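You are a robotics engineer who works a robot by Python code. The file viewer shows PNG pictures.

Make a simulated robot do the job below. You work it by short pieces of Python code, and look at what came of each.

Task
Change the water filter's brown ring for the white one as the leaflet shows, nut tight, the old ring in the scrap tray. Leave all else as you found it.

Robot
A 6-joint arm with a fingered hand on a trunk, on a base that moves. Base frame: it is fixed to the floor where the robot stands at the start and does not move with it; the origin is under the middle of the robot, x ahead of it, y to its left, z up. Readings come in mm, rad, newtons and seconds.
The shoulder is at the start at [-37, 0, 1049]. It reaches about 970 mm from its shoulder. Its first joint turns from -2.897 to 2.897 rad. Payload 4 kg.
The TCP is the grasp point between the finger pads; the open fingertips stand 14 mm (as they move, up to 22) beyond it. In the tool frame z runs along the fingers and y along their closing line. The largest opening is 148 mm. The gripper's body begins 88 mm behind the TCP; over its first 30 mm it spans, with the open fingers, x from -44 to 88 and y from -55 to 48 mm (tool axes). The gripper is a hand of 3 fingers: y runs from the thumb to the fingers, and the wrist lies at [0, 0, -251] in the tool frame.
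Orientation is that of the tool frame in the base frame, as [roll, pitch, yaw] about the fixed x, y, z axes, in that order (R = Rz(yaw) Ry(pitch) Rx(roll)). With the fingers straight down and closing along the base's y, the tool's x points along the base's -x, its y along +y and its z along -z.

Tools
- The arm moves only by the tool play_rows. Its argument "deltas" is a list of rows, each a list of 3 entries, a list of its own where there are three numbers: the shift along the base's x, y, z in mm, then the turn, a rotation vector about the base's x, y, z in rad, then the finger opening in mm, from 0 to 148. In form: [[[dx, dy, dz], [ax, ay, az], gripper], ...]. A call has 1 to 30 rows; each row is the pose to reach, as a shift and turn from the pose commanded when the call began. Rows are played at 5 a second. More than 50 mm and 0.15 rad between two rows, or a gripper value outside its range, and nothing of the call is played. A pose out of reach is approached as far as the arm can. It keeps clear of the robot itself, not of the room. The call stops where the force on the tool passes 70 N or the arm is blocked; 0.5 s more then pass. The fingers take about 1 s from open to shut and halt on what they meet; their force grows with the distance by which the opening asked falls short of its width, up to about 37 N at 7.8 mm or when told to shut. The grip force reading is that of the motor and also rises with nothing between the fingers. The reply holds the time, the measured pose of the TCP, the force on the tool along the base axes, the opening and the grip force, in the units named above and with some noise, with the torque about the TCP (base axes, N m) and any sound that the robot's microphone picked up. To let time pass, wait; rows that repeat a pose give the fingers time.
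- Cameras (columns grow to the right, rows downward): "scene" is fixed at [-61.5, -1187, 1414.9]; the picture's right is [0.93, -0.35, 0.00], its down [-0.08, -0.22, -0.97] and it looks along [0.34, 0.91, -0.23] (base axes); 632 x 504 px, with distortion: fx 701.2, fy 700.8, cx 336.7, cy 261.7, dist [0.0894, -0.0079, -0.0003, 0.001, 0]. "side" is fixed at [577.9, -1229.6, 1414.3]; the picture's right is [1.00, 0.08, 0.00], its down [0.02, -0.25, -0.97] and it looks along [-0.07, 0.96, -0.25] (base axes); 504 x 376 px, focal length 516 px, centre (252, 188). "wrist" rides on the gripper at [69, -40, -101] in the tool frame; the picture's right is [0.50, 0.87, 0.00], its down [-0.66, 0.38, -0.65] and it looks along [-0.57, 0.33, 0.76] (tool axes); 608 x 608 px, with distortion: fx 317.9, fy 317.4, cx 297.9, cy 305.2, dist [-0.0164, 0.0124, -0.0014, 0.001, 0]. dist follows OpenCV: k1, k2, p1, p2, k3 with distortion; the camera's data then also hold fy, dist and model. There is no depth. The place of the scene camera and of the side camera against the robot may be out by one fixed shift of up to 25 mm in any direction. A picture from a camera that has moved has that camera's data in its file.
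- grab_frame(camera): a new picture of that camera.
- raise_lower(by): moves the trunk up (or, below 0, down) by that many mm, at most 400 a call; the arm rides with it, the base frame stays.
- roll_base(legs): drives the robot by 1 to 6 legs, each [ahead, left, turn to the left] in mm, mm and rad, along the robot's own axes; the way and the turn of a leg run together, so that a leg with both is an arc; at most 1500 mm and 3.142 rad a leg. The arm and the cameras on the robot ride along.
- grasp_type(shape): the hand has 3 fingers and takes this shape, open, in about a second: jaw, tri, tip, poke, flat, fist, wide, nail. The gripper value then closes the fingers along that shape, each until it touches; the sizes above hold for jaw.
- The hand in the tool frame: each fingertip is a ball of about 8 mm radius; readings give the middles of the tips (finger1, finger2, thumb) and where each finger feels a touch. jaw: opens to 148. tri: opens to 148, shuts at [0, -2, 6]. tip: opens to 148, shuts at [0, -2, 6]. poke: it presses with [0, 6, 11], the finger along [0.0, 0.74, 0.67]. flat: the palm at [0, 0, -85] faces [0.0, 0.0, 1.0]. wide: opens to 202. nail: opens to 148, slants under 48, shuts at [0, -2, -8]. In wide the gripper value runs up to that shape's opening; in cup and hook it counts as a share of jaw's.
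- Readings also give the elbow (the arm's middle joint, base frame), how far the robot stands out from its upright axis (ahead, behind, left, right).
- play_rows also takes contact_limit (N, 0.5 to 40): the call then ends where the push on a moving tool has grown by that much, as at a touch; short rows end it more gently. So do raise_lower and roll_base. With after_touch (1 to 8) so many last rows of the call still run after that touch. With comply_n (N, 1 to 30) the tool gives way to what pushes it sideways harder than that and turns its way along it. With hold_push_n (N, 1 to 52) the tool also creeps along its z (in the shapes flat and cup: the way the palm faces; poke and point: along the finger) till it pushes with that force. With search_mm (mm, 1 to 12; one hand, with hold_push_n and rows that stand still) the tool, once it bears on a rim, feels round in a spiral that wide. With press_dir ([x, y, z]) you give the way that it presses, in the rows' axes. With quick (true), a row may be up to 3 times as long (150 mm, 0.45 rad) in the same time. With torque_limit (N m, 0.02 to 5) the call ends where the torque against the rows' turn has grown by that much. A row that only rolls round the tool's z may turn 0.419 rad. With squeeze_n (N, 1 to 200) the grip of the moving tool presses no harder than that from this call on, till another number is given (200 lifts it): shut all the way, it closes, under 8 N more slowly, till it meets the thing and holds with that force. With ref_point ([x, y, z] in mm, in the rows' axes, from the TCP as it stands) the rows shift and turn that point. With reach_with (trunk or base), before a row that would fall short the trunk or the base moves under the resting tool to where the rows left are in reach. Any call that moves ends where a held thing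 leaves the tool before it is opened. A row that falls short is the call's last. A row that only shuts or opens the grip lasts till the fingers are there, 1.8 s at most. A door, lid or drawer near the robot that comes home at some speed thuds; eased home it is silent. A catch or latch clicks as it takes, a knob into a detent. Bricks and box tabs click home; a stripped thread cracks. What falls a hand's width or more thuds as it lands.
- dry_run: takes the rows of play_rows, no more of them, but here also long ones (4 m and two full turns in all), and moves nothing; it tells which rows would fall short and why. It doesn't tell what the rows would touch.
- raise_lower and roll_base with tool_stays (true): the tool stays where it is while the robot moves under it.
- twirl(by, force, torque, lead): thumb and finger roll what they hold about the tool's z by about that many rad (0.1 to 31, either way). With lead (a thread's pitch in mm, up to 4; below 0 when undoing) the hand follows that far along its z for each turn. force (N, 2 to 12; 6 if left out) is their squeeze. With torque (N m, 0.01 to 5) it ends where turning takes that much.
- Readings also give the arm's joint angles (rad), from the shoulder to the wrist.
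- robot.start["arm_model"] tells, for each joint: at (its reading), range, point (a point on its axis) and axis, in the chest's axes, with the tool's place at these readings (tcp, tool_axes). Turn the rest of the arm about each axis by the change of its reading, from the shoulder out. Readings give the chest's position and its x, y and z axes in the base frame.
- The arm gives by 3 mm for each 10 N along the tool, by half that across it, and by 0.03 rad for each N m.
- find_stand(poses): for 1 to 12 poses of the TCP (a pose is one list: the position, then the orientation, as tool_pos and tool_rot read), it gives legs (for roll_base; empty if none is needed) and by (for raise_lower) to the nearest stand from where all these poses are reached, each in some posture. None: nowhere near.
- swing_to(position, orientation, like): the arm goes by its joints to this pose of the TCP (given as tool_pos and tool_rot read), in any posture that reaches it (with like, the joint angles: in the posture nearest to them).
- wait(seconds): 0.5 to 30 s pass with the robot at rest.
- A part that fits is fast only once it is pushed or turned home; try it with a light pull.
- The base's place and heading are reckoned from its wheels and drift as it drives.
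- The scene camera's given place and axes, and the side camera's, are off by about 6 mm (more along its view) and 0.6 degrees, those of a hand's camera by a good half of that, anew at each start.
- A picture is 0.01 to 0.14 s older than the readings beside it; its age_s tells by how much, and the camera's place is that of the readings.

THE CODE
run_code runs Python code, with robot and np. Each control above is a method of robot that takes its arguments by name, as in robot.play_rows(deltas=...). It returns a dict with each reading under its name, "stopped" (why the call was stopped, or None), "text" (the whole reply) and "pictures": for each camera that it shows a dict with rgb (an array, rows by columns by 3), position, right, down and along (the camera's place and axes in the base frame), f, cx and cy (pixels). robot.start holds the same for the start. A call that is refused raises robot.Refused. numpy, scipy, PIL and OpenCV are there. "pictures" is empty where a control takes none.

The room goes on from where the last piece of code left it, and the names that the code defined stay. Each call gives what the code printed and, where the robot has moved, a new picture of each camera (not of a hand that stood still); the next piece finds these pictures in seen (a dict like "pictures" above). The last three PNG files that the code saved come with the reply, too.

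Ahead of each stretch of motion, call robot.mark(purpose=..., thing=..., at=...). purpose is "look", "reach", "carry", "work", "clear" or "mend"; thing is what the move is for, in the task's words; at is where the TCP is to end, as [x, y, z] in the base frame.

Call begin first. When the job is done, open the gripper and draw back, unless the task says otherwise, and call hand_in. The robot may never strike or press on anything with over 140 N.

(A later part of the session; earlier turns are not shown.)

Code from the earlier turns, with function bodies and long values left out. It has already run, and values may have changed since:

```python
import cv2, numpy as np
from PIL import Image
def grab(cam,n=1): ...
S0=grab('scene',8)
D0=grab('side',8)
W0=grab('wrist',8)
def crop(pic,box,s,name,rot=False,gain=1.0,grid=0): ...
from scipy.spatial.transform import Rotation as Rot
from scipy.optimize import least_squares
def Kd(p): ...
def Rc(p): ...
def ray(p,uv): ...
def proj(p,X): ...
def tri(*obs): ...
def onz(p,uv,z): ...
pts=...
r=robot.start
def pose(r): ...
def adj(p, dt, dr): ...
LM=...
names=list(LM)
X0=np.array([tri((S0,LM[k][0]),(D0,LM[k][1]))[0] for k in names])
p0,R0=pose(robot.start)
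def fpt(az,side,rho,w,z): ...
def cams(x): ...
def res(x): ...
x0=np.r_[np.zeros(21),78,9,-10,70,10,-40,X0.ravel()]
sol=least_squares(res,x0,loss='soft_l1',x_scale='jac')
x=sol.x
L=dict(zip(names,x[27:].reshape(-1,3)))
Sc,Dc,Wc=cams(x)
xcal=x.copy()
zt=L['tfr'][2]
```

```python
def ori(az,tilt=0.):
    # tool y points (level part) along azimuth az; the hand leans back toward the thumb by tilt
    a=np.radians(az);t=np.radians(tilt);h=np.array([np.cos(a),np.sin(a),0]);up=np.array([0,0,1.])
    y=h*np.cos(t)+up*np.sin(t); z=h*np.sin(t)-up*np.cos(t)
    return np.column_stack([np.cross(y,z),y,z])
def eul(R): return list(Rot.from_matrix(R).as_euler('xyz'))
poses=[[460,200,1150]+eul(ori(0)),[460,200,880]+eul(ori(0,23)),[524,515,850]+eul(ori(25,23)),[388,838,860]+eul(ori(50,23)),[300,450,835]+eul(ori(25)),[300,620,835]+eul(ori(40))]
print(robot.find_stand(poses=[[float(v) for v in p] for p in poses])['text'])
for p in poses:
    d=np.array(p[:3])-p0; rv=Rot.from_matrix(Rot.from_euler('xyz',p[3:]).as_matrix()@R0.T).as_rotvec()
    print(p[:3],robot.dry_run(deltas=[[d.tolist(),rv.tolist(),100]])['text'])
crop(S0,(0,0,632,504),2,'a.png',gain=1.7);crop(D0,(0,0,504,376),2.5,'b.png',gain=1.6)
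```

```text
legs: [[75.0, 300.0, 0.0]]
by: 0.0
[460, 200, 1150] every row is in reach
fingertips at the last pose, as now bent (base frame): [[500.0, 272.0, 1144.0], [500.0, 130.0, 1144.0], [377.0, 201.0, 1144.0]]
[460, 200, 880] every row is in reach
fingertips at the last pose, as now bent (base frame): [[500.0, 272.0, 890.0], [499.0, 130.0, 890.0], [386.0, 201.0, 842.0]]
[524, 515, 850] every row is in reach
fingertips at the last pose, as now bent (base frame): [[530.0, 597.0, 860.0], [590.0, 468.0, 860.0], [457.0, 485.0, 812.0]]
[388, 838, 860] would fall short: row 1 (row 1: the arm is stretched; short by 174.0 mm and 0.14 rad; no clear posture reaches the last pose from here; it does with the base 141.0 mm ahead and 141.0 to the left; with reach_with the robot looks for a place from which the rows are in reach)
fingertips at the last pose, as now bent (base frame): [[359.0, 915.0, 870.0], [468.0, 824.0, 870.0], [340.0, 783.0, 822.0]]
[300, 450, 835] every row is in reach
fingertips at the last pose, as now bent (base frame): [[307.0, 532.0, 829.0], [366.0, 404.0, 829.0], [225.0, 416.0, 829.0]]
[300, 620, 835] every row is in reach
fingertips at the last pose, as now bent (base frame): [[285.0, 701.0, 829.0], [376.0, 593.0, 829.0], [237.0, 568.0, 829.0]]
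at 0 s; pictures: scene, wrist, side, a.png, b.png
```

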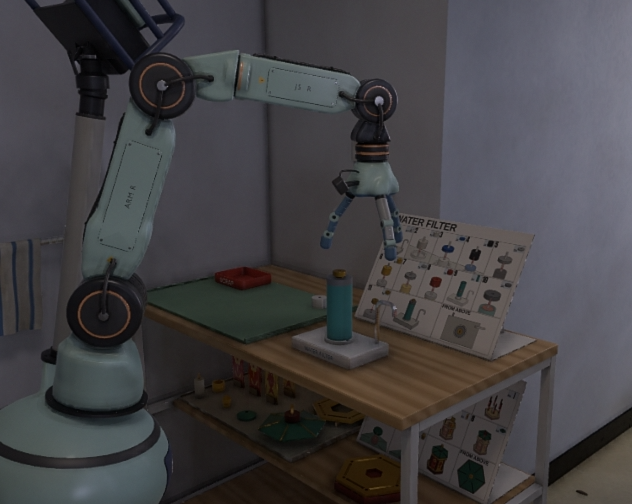

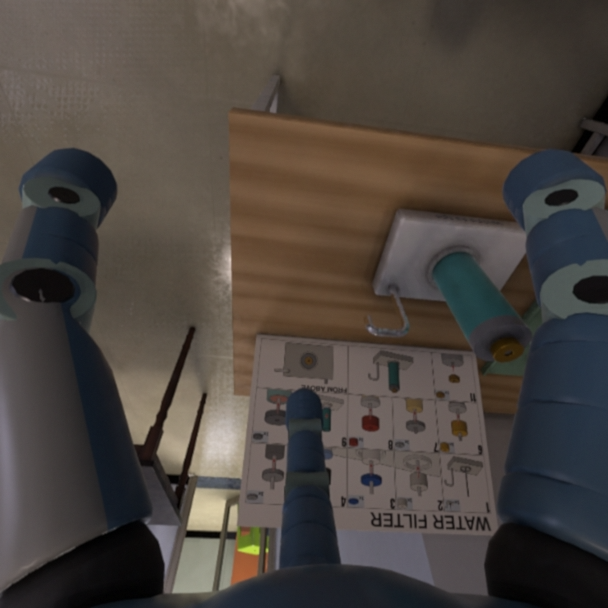

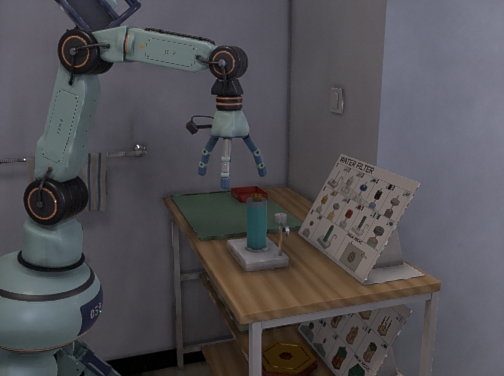

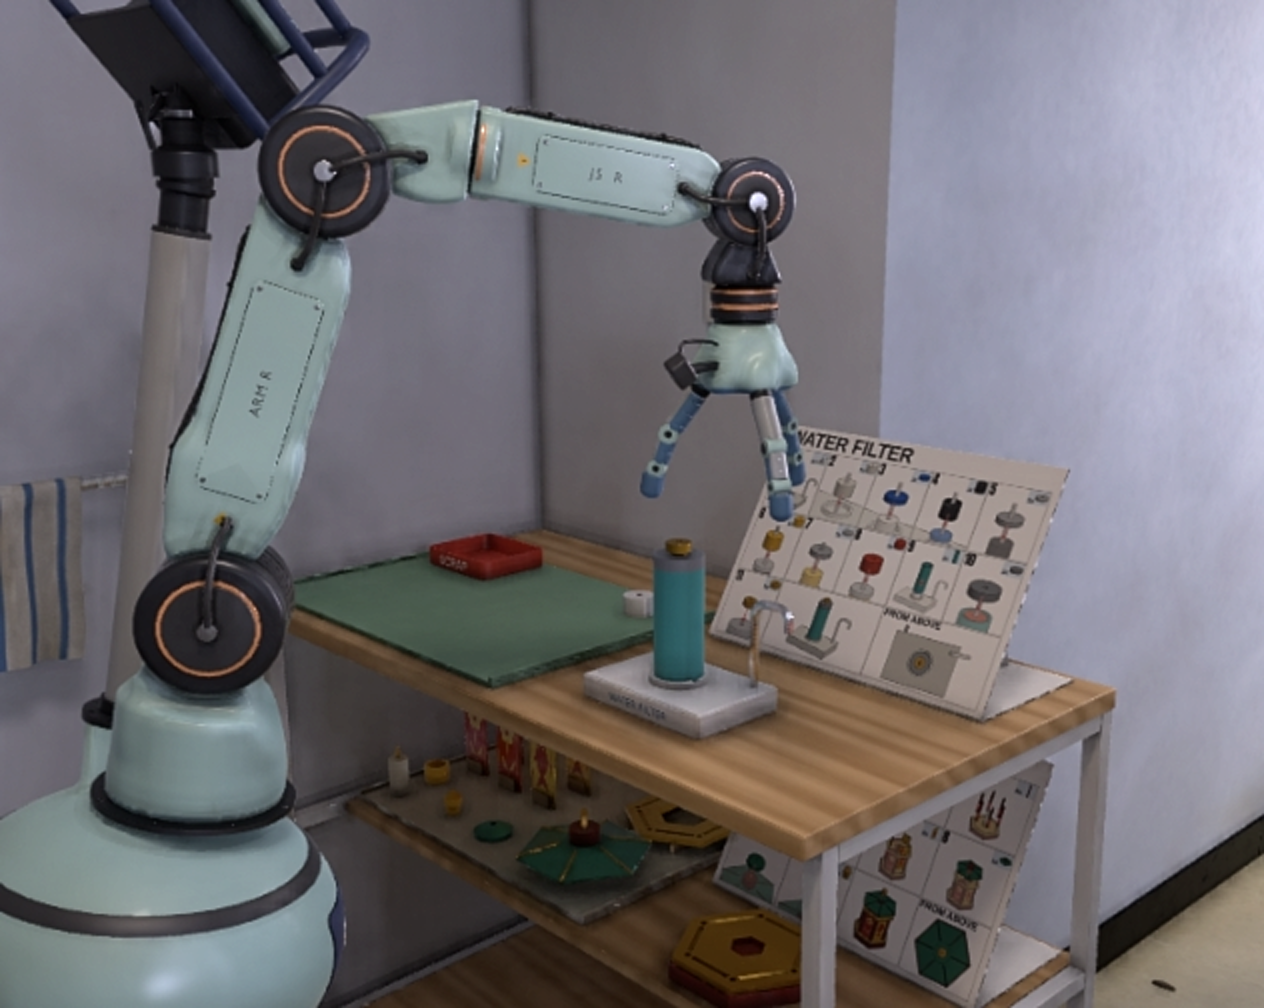

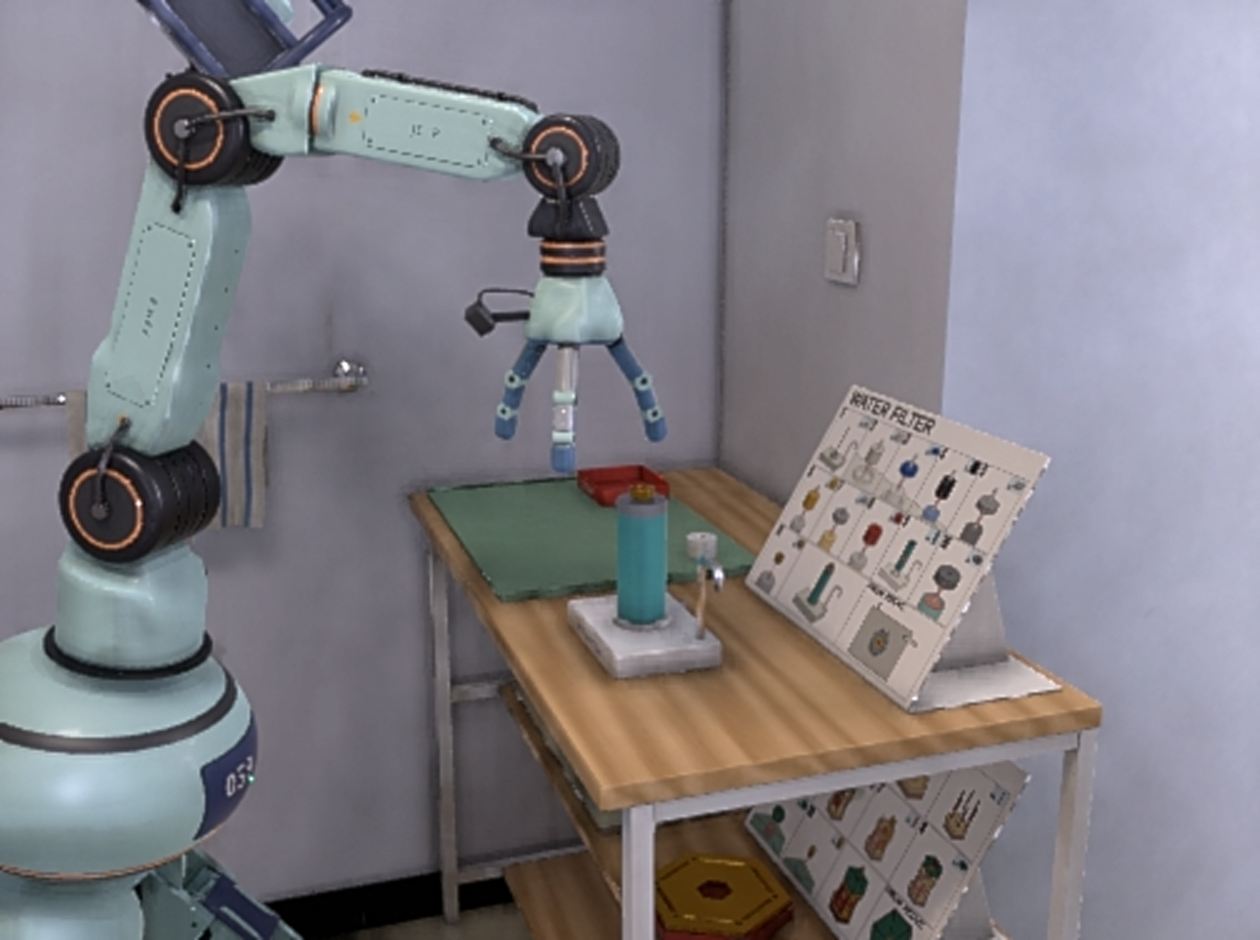

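```python
robot.mark(purpose="reach",thing="water filter's nut",at=[324,339,1135])
r=robot.roll_base(legs=[[-38,256,0.40]])
print(r['text'])
```

```text
time_s: 3.2
tool_pos: [322.1, 343.5, 1134.7]
tool_rot: [3.141, 0.001, -2.735]
ft_force: [-0.2, -0.9, 0.0]
moment: [-0.02, 0.02, 0.0]
opening: 148.0
gripper_force: 0.1
shape: jaw
fingertips: [[71.0, 41.2, 5.6], [-70.6, 40.7, 6.4], [-0.1, -81.8, 6.1]]
joint angles: [0.18, 0.024, 0.0, 1.543, 0.033, 1.398, -1.754]
elbow: [-16.5, 259.2, 1409.9]
trunk travel left (down, up): [-200.0, 117.0]
robot x, y, heading: [-87.8, 240.8, 0.409]
stands out: [499.0, 309.0, 368.0, 260.0]
chest position: [-150.2, 215.5, 1053.4]
chest axes: [[0.9037, 0.3889, -0.1789], [-0.3953, 0.9185, -0.0002], [0.1643, 0.0709, 0.9839]]
at 3 s; pictures: scene, wrist, side
```

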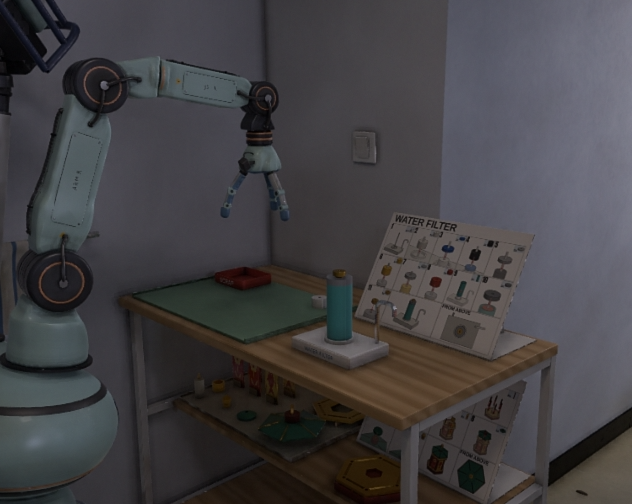

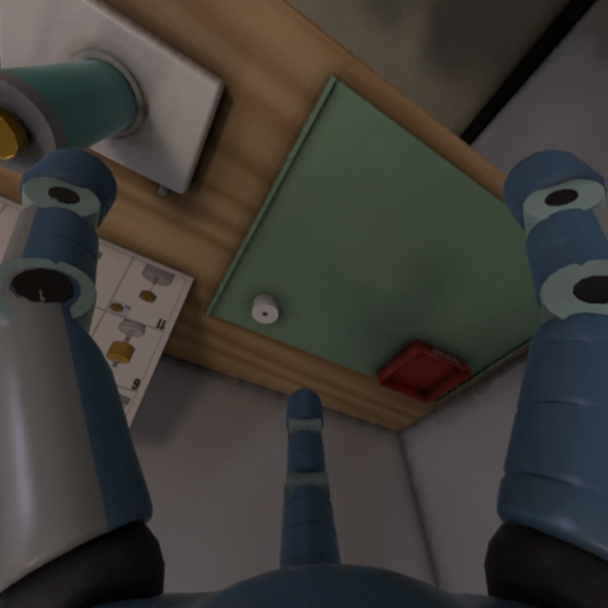

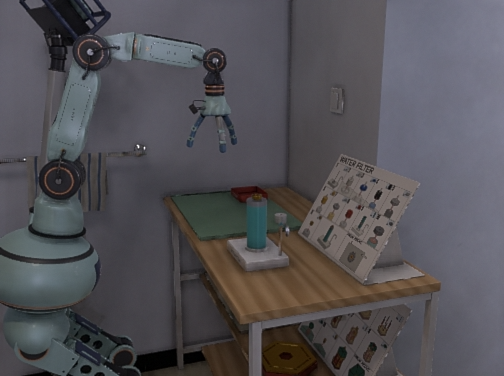

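```python
r1=r
S1=grab('scene',8); D1=grab('side',8); W1=grab('wrist',8)
def WC(p): return adj(p,xcal[12:15],xcal[15:18])
def SC(p):
    q=adj(p,xcal[0:3],xcal[3:6]); q['position']=q['position']+xcal[18:21]; return q
def DC(p):
    q=adj(p,xcal[6:9],xcal[9:12]); q['position']=q['position']+xcal[18:21]; return q
for k in ['nut','ring','c3','n11','yel','trayb','trayl','tbl']: print(k,proj(WC(W1),L[k]))
p1,R1=pose(r1)
a_,b_=xcal[21:24],xcal[24:27]
for az in (30,150,-90): print(az,proj(SC(S1),p1+R1@fpt(az,0,82,0,6)),proj(DC(D1),p1+R1@fpt(az,0,82,0,6)))
crop(W1,(0,20,300,400),3,'a.png',gain=2,grid=20)
crop(W1,(200,270,480,440),4,'b.png',gain=2,grid=20)
crop(S1,(205,125,305,230),9,'c.png',gain=1.7,grid=10)
```

```text
nut [[-15.19 133.86]]
ring [[263.35 314.2 ]]
c3 [[216.15  85.03]]
n11 [[146.42 296.43]]
yel [[118.73 353.05]]
trayb [[427.69 402.55]]
trayl [[470.12 372.22]]
tbl [[396.34 429.58]]
30 [[223.98 213.36]] [[189.44 143.9 ]]
150 [[273.06 206.22]] [[233.16 141.49]]
-90 [[283.28 216.51]] [[222.1  149.35]]
at 3 s; pictures: a.png, b.png, c.png
```

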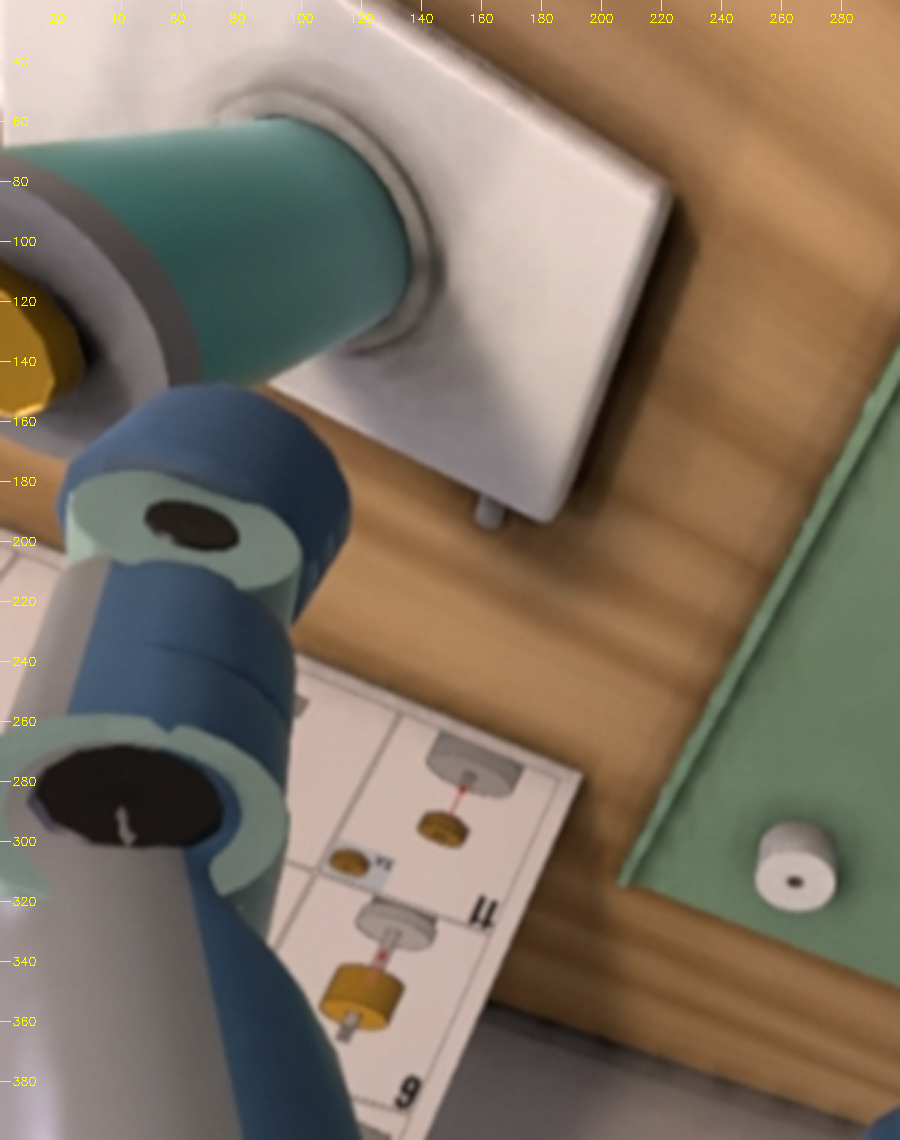

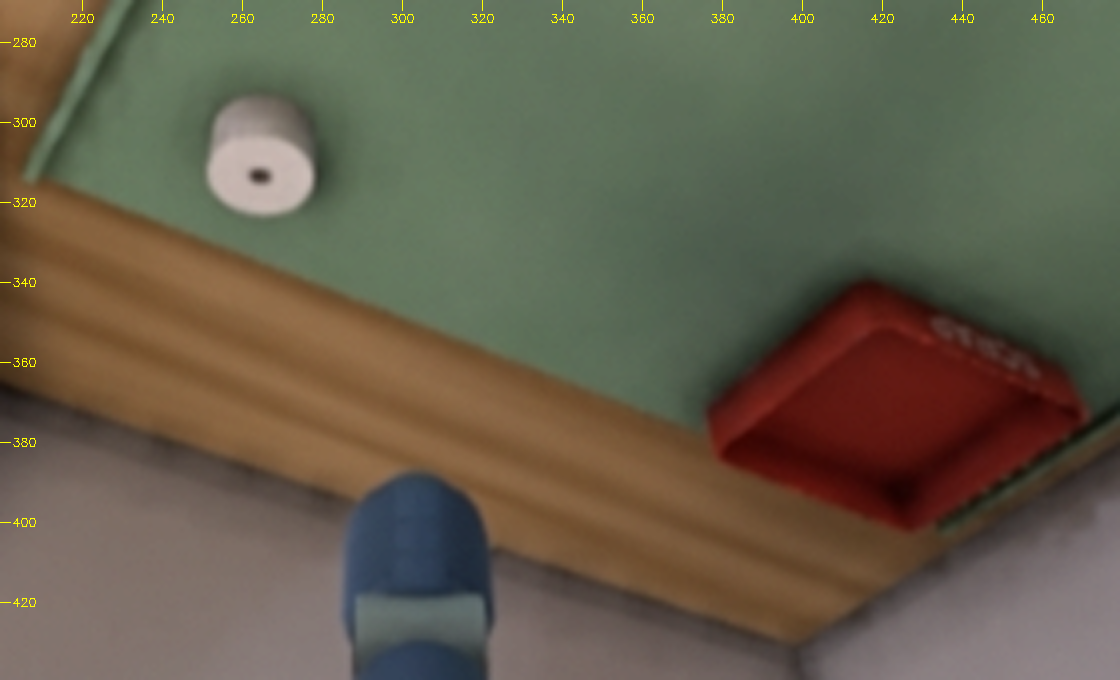

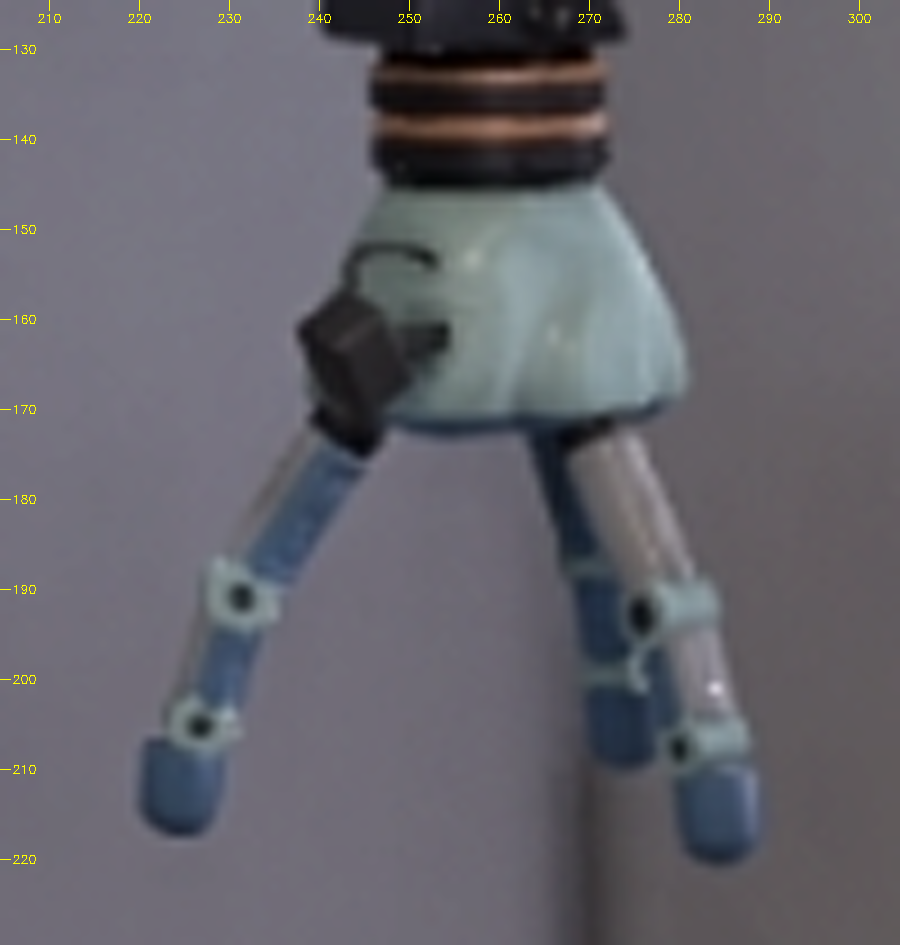

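```python
from scipy.spatial.transform import Slerp
from scipy.interpolate import PchipInterpolator
cur=r1; LOG=[]
def upd(r,show=True):
    global cur
    cur=r; LOG.append(r)
    if show:
        t=r['text'].split('\n')
        print('\n'.join(l for l in t if not l.startswith(('elbow','trunk','robot x','stands','chest','at '))))
    return r
def plan(wps,step=38.,astep=0.12,ease=True,start=None,g0=None):
    # wps: list of (pos,R,grip); a smooth path through them, as rows from the present pose
    p,R=pose(cur) if start is None else start
    g=GR if g0 is None else g0
    P=[p]+[np.array(w[0],float) for w in wps]; Rs=[R]+[w[1] for w in wps]; G=[g]+[w[2] for w in wps]
    V=[Rot.from_matrix(Q@R.T).as_rotvec() for Q in Rs]
    d=[max(np.linalg.norm(P[i+1]-P[i])/step,Rot.from_matrix(Rs[i+1]@Rs[i].T).magnitude()/astep,0.3) for i in range(len(P)-1)]
    s=np.r_[0,np.cumsum(d)]
    f=PchipInterpolator(s,np.c_[np.array(P)-p,np.array(V),G]) if len(s)>2 else (lambda t:np.outer(t/s[-1],np.r_[P[1]-p,V[1],G[1]-G[0]])+np.r_[np.zeros(6),G[0]])
    n=max(1,int(np.ceil(s[-1])))
    while True:
        u=np.arange(0,n+1)/n
        if ease and n>2: u=0.55*u+0.45*(3*u**2-2*u**3)
        Y=f(u*s[-1])
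        if np.linalg.norm(np.diff(Y[:,:3],axis=0),axis=1).max()<=min(49,step*1.25) and np.linalg.norm(np.diff(Y[:,3:6],axis=0),axis=1).max()<=0.146: break
        n+=1
    return [[y[:3].tolist(),y[3:6].tolist(),float(np.clip(y[6],0,148))] for y in Y[1:]]
def go(wps,step=38.,astep=0.12,ease=True,show=True,hold=0,**kw):
    global GR
    rows=plan(wps,step,astep,ease); rows+= [rows[-1]]*hold
    assert len(rows)<=30,len(rows)
    r=robot.play_rows(deltas=rows,**kw); GR=rows[-1][2]
    return upd(r,show)
GR=148.
ROD=np.array([460.,200.]); RD=ori(0)
robot.mark(purpose="reach",thing="nut",at=[460,200,1014])
upd(robot.grasp_type(shape="tip"))
go([([460,200,1055],RD,60)])
```

```text
time_s: 4.1
tool_pos: [322.0, 343.6, 1134.7]
tool_rot: [3.141, 0.001, -2.735]
ft_force: [0.3, 0.2, 0.4]
moment: [0.03, -0.02, 0.04]
opening: 148.0
gripper_force: 0.1
shape: tip
fingertips: [[71.0, 41.2, 5.6], [-70.6, 40.7, 6.4], [-0.1, -81.8, 6.1]]
joint angles: [0.18, 0.024, 0.0, 1.543, 0.033, 1.398, -1.754]
time_s: 7.9
tool_pos: [459.2, 199.8, 1055.5]
tool_rot: [3.14, -0.002, 1.57]
ft_force: [0.2, 0.5, 0.2]
moment: [0.01, -0.01, 0.04]
opening: 60.4
gripper_force: 0.0
shape: tip
fingertips: [[32.1, 19.2, 7.0], [-33.1, 19.0, 5.7], [-0.5, -37.7, 6.2]]
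joint angles: [0.499, 0.422, 0.0, 1.199, 0.087, 1.365, -0.103]
joints allow a turn about the tool's z of: [2.967, -2.793]
at 8 s; pictures: scene, wrist, side
```

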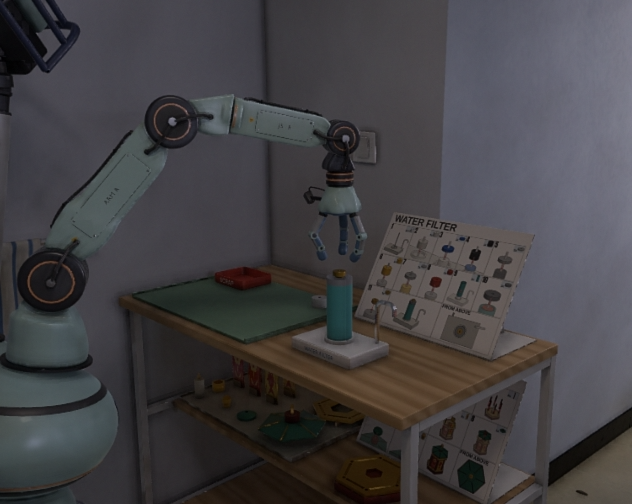

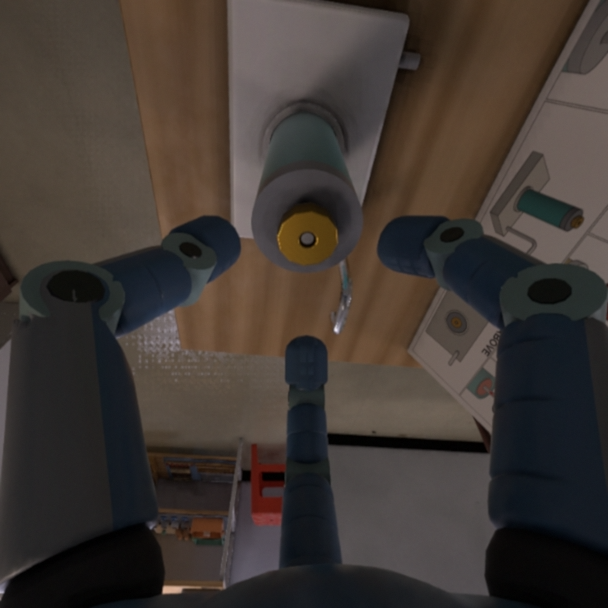

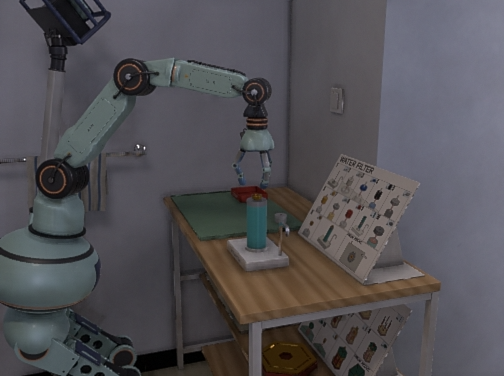

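```python
r2=cur
S2=grab('scene',6); D2=grab('side',6); W2=grab('wrist',6)
def circ(c,r,n=60): 
    t=np.linspace(0,2*np.pi,n); return np.c_[c[0]+r*np.cos(t),c[1]+r*np.sin(t),np.full(n,c[2])]
def over(p,box,s,name,curves=(),gain=1.7,grid=10):
    crop(p,box,s,name,gain=gain,grid=grid); im=np.array(Image.open(name))
    for C in curves:
        uv=(proj(p,C)-np.array([int(round(box[0])),int(round(box[1]))])+0.5)*s
        for q in uv: cv2.circle(im,(int(q[0]),int(q[1])),1,(255,0,255),-1)
    Image.fromarray(im).save(name)
W=WC(W2)
print(onz(W,(307.5,237.5),1012.6),tri((W,(307.5,237.5)),(SC(S2),(338.9,270.3)),(DC(D2),(256.3,194.3))))
over(W,(235,90,385,290),5,'a.png',[circ([460,200,1012.6],14.5),circ([460,200,997],28.2),circ([460,200,855],34)])
p2,R2=pose(r2)
tips=[p2+R2@np.array(t) for t in r2['fingertips']]
over(SC(S2),(295,180,385,300),8,'b.png',[tips,circ([460,200,1012.6],14.5,20),circ([460,200,997],28.2,20),circ([460,200,982],28.2,20)])
over(DC(D2),(220,120,295,215),10,'c.png',[tips,circ([460,200,1012.6],14.5,20),circ([460,200,997],28.2,20)])
```

```text
[ 457.    204.44 1012.6 ] (array([ 459.61,  203.28, 1011.54]), [array([3.36, 3.22]), array([-0.72,  0.18]), array([-0.2 ,  0.13])])
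at 8 s; pictures: a.png, b.png, c.png
```

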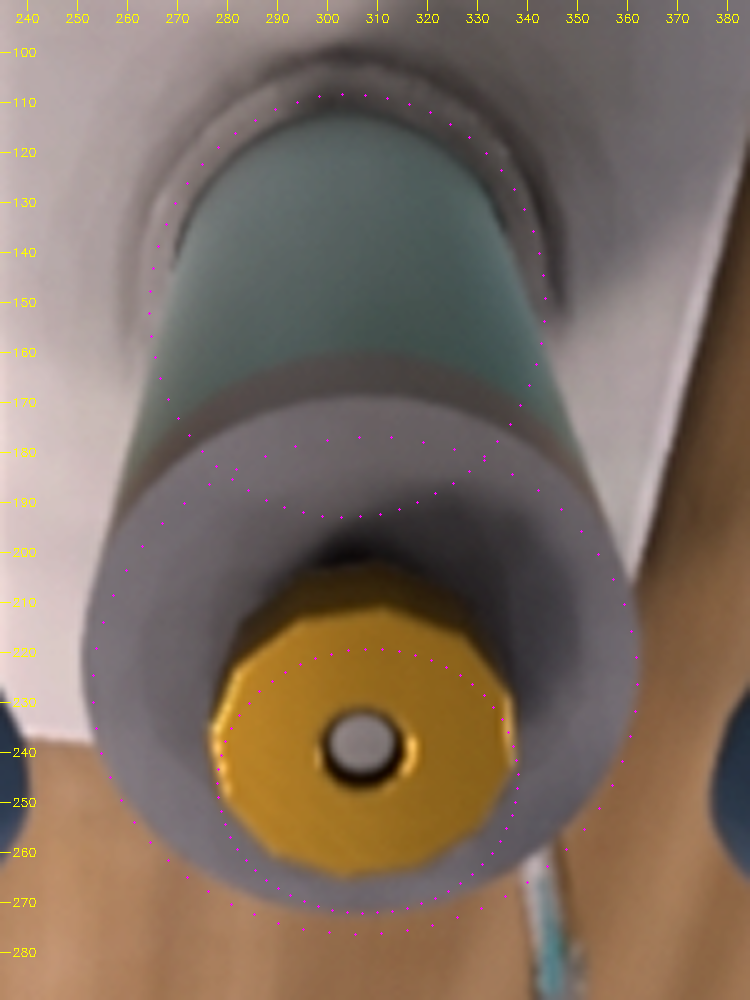

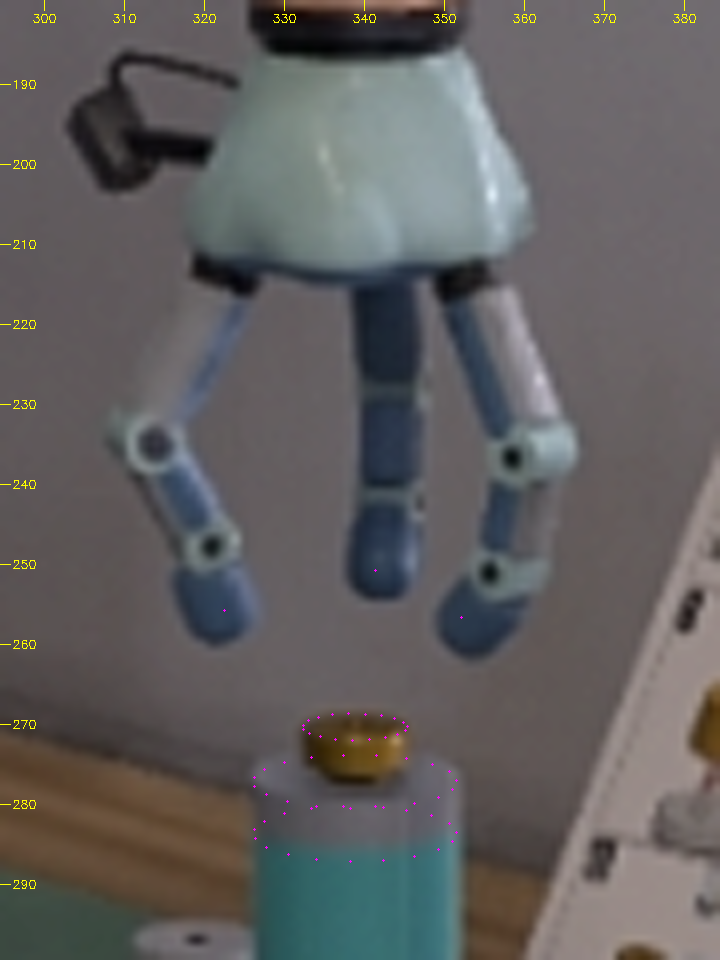

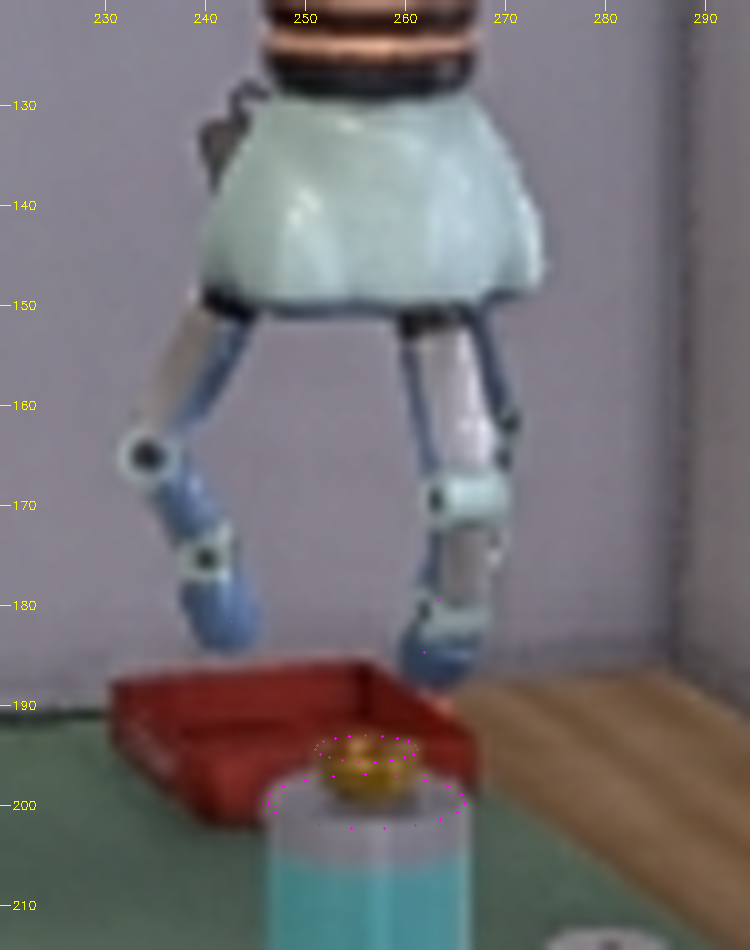

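```python
def sph(p,c,r,n=40):
    v=np.array(c)-p['position']; d=np.linalg.norm(v); v/=d; a=np.cross(v,[0.3,0.1,1]);a/=np.linalg.norm(a);b=np.cross(v,a)
    t=np.linspace(0,2*np.pi,n); rr=r*np.sqrt(1-(r/d)**2)
    return np.array(c)-v*r*r/d+rr*(np.outer(np.cos(t),a)+np.outer(np.sin(t),b))
over(W,(150,195,480,415),3.5,'a.png',[sph(W,t,8) for t in tips],grid=20)
over(W,(200,0,608,440),2.5,'b.png',[],grid=20)
over(DC(D1),(175,80,250,160),11,'c.png',[[p1+R1@np.array(t) for t in r1['fingertips']]])
```

```text
at 8 s; pictures: a.png, b.png, c.png
```

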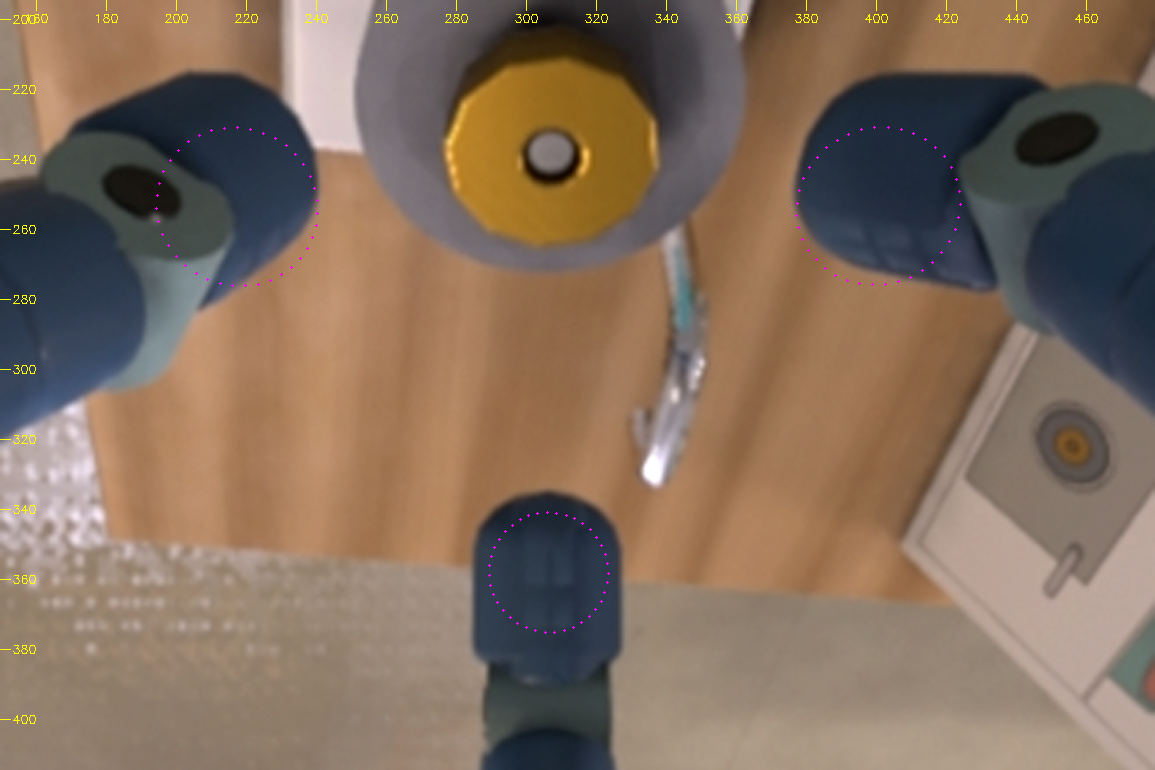

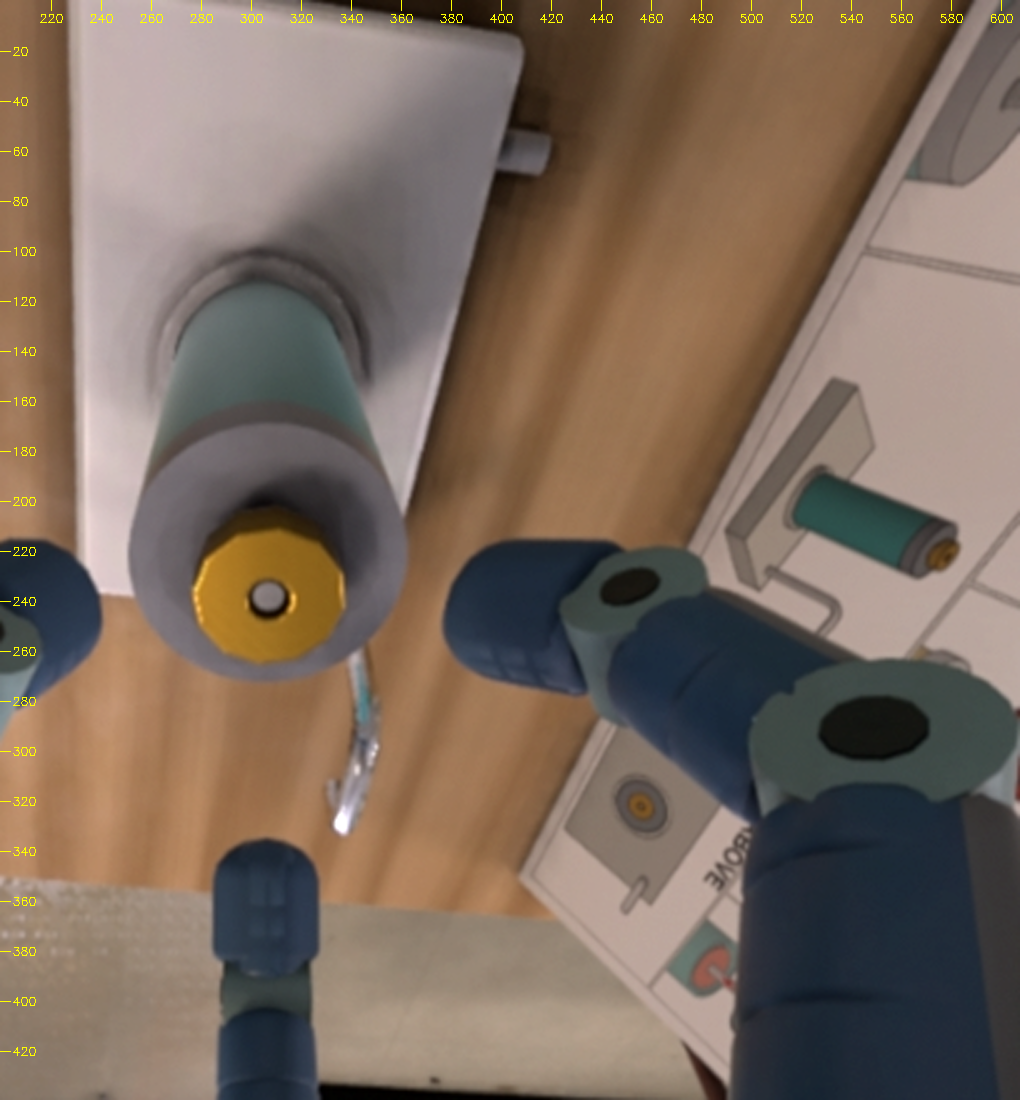

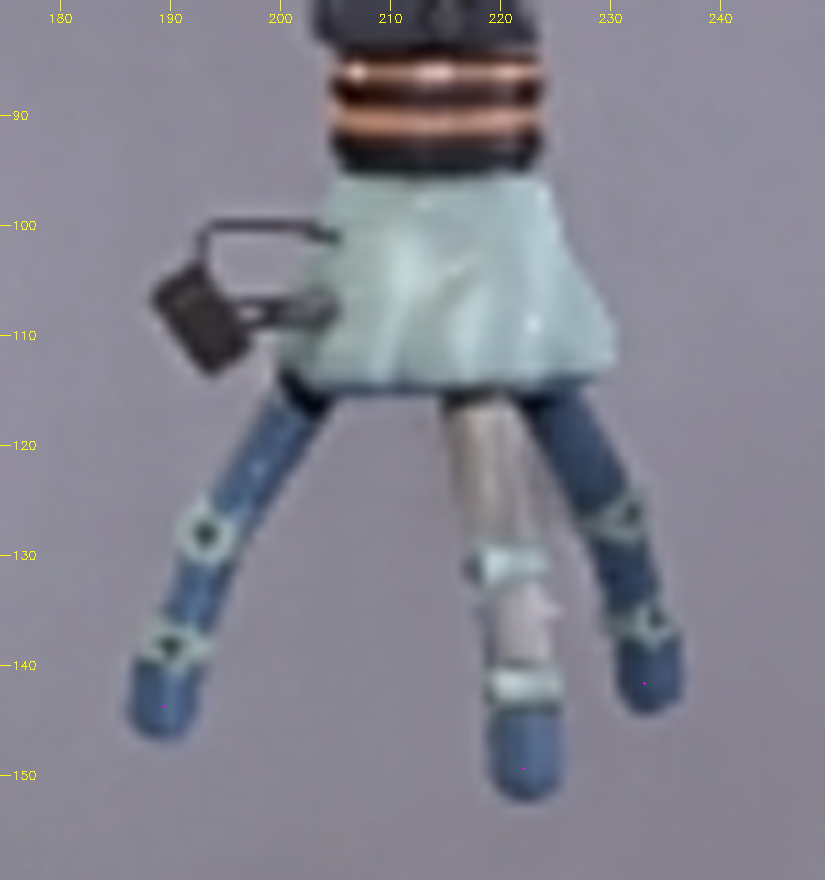

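```python
PIC={'S':S0,'D':D0,'W0':W0,'W1':W1,'W2':W2}
OBS=[]
for k,v in LM.items():
    for c,uv,s in zip(('S','D','W0'),v,(.6,.6,1.)):
        if uv is not None: OBS.append((c,k,uv,s*(2 if k in('c1top','c1bot','c2top','c3','tbl') else 1)))
OBS+=[('W1','ring',(264.5,313.3),.6),('W1','n11',(147.3,296),.7),('W1','yel',(120.3,352),.8),('W1','trayb',(428,401.5),1.2),('W1','trayl',(470.5,372),1.2),('W1','tbl',(399,430.5),2),
('W1','lbl',(193.5,278),.8),('S','lbl',(354,316.5),.7),('D','lbl',(297.5,232.5),.7),
('W2','nut',(307.3,238.3),.6),('W2','above',(455.8,321.8),.6),('W2','lbr',(407.5,350.5),.8),('W2','tfr',(180,348.5),1),
('W2','inlet',(418,61),2),('W1','inlet',(162.5,193),1.5),('W2','nutpic',(576.5,221.5),1),('S','nutpic',(412.8,300.3),.7),('D','nutpic',(331.5,226.5),.7),('W0','nutpic',(394,389),1)]
HOBS=[] # (camera, reading, tip index, uv, sigma)
st=robot.start
HOBS+=[('S',st,0,(325.3,243.8)),('S',st,2,(390.1,255.2)),('D',st,0,(201.6,171.8)),('D',st,1,(262,172.7)),('D',st,2,(224.7,184.5)),
('S',r1,0,(224.6,213.2)),('S',r1,1,(273.6,205.9)),('S',r1,2,(284.3,216.3)),('D',r1,0,(189.3,143.9)),('D',r1,1,(233.5,141.8)),('D',r1,2,(222.3,149.5)),
('S',r2,2,(321.8,255.8)),('S',r2,0,(342.3,250.3)),('S',r2,1,(353.2,257.3)),('D',r2,2,(241.8,181.6)),('D',r2,1,(262.8,185.2))]
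WT=[('W2',r2,1,(306.2,354.5),1.5),('W2',r2,2,(215,246),3),('W2',r2,0,(403,245),3),('W0',st,1,(303.7,404),1.5)]
def run_ba(verbose=True):
    global xcal,L,names
    names=sorted(set(o[1] for o in OBS))
    X0=np.array([L[k] if k in L else tri(*[(WC(PIC[c]) if c[0]=='W' else (SC if c=='S' else DC)(PIC[c]),uv) for c,n,uv,s in OBS if n==k])[0] for k in names])
    def drift(x,P):
        Rz=Rot.from_rotvec([0,0,x[23]]).as_matrix(); return Rz@P+np.r_[x[21:23],0],Rz
    def res(x):
        C={}
        for c,p in PIC.items():
            if c=='S': q=adj(p,x[0:3],x[3:6]);q['position']=q['position']+x[18:21]
            elif c=='D': q=adj(p,x[6:9],x[9:12]);q['position']=q['position']+x[18:21]
            else:
                q=adj(p,x[12:15],x[15:18])
                if c=='W0':
                    q['position'],Rz=drift(x,q['position'])
                    for k in('right','down','along'): q[k]=Rz@q[k]
            C[c]=q
        e=list(x[0:3]/[4,4,8])+list(x[3:6]/0.007)+list(x[6:9]/[4,4,8])+list(x[9:12]/0.007)+list(x[12:15]/[3,3,5])+list(x[15:18]/0.005)+list(x[18:21]/12)+list(x[21:24]/[4,4,.006])
        X=dict(zip(names,x[27:].reshape(-1,3)))
        for c,k,uv,s in OBS: e+=list((proj(C[c],X[k])[0]-uv)/s)
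        for c,rr,i,uv,*s in HOBS+WT:
            p,R=pose(rr); T=p+R@np.array(rr['fingertips'][i])
            if rr is st: T=drift(x,T)[0]
            e+=list((proj(C[c],T)[0]-uv)/(s[0] if s else .6))
        e+=[X['tfr'][2]-X['tbr'][2],(X['tfr'][2]-X['tbl'][2])/1.5,(X['tfr'][2]-X['c1bot'][2])/2,X['lbl'][2]-X['lbr'][2]]+list(x[24:27])
        return np.array(e)
    x0=np.r_[xcal[:21],np.zeros(6),X0.ravel()]
    sol=least_squares(res,x0,loss='soft_l1',x_scale='jac');x=sol.x;xcal=x.copy()
    L=dict(zip(names,x[27:].reshape(-1,3)))
    sd=np.sqrt(np.diag(np.linalg.inv(sol.jac.T@sol.jac)))
    print(sol.cost,'S',x[:3],x[3:6]*57.3,'D',x[6:9],x[9:12]*57.3,'\nW',x[12:15],sd[12:15],x[15:18]*57.3,'shift',x[18:21],'drift',x[21:23],x[23]*57.3)
    e=res(x)[24:]
    for i,o in enumerate(OBS+HOBS+WT):
        if np.abs(e[2*i:2*i+2]).max()>1.5: print('  ',o[0],o[1] if isinstance(o[1],str) else o[2],e[2*i:2*i+2])
    return sd
sd=run_ba()
for k in ['nut','ring','tfr','c1top','c3','trayb','trayl','spoutfoot']: print(k,L[k],sd[27:].reshape(-1,3)[names.index(k)])
W=WC(W2)
over(W,(150,90,480,415),3.2,'a.png',[sph(W,t,8) for t in tips]+[circ(L['nut'],14.5),circ(L['nut']-[0,0,15],28.2),circ(np.r_[L['nut'][:2],850],36)],grid=20)
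```

```text
28.348602644094314 S [ 2.13  2.15 -6.61] [-0.43  0.07  0.1 ] D [-2.49 -1.21 20.41] [ 0.09 -0.02  0.05] 
W [-4.42 -1.53  8.36] [0.65 0.72 1.11] [ 0.39  0.09 -0.11] shift [-17.85  -2.91 -10.9 ] drift [-2.53 -0.17] 0.04510028144920779
   S tfr [-2.8   0.95]
   D tfr [ 1.64 -1.65]
   D 1 [-1.98  0.12]
   S 2 [ 2.86 -0.22]
   D 2 [2.27 0.24]
   W0 1 [-0.06 -2.8 ]
nut [ 458.61  201.85 1012.26] [0.55 0.68 0.98]
ring [521.51 516.27 855.39] [1.78 2.17 2.17]
tfr [ 445.39 -145.56  820.04] [1.5  2.04 1.82]
c1top [439.93  92.42 851.05] [1.92 3.9  3.41]
c3 [364.33 260.5  849.45] [ 2.8  10.89  4.72]
trayb [409.07 906.94 857.34] [2.8  8.85 3.58]
trayl [306.16 853.02 860.91] [2.19 7.49 3.33]
spoutfoot [529.53 155.24 850.52] [1.57 2.8  2.19]
at 8 s; pictures: a.png
```

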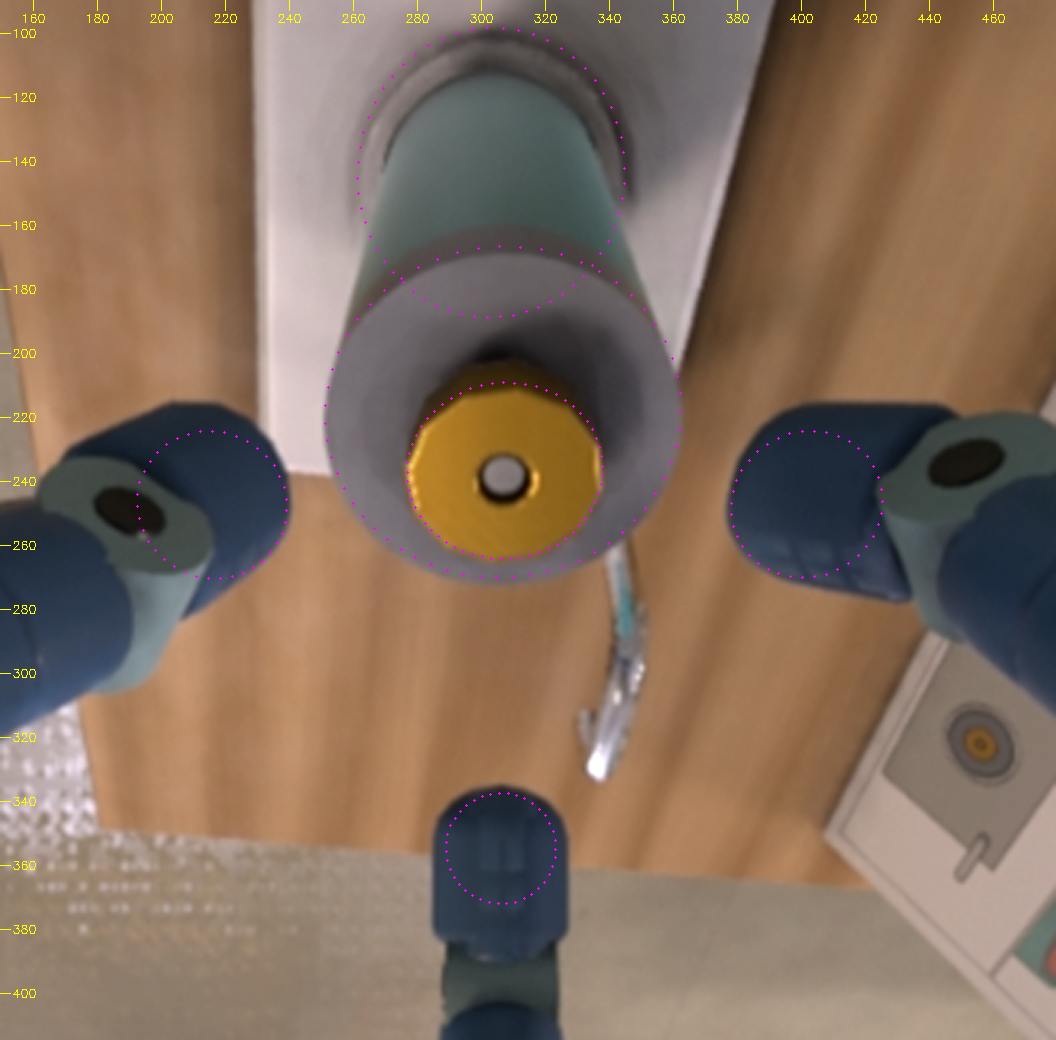

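```python
ROD=np.array([458.4,202.1])
go([([*ROD,1013.8],RD,40)],step=15)
Wn0=grab('wrist',3); rn0=cur
robot.mark(purpose="work",thing="nut",at=[*ROD.tolist(),1016])
upd(robot.twirl(by=-6.3,force=8,lead=-2))
Wn1=grab('wrist',3)
over(WC(Wn0),(220,190,400,370),4,'a.png',[circ([*ROD,1012.3],14)]);over(WC(Wn1),(220,190,400,370),4,'b.png',[circ([*ROD,1012.3],14)])
```

```text
time_s: 9.0
tool_pos: [459.9, 201.9, 1013.7]
tool_rot: [3.138, -0.002, 1.572]
ft_force: [2.7, -0.6, 4.3]
moment: [-0.02, -0.03, 0.0]
opening: 38.1
gripper_force: 0.0
shape: tip
fingertips: [[16.9, 10.2, 1.9], [-17.2, 9.8, 2.0], [0.2, -19.9, 3.0]]
touch: [[13.5, 6.1, 3.5], [-12.3, 5.7, 2.2], [0.2, -14.9, 3.8]]
joint angles: [0.489, 0.438, 0.0, 1.288, 0.089, 1.255, -0.103]
joints allow a turn about the tool's z of: [2.967, -2.793]
time_s: 45.1
tool_pos: [457.5, 200.9, 1016.9]
tool_rot: [3.139, 0.002, 1.586]
ft_force: [-0.6, -0.3, 0.4]
mean force: [0.08, -0.04, -0.23]
moment: [0.0, -0.01, 0.03]
opening: 39.8
gripper_force: 0.1
shape: tip
fingertips: [[24.9, 14.6, 5.5], [-25.4, 15.3, 6.2], [-0.3, -28.5, 6.8]]
joint angles: [0.489, 0.433, 0.0, 1.292, 0.087, 1.253, -0.117]
fingers rolled: -6.301
strokes: 4
at 45 s; pictures: scene, wrist, side, a.png, b.png
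```

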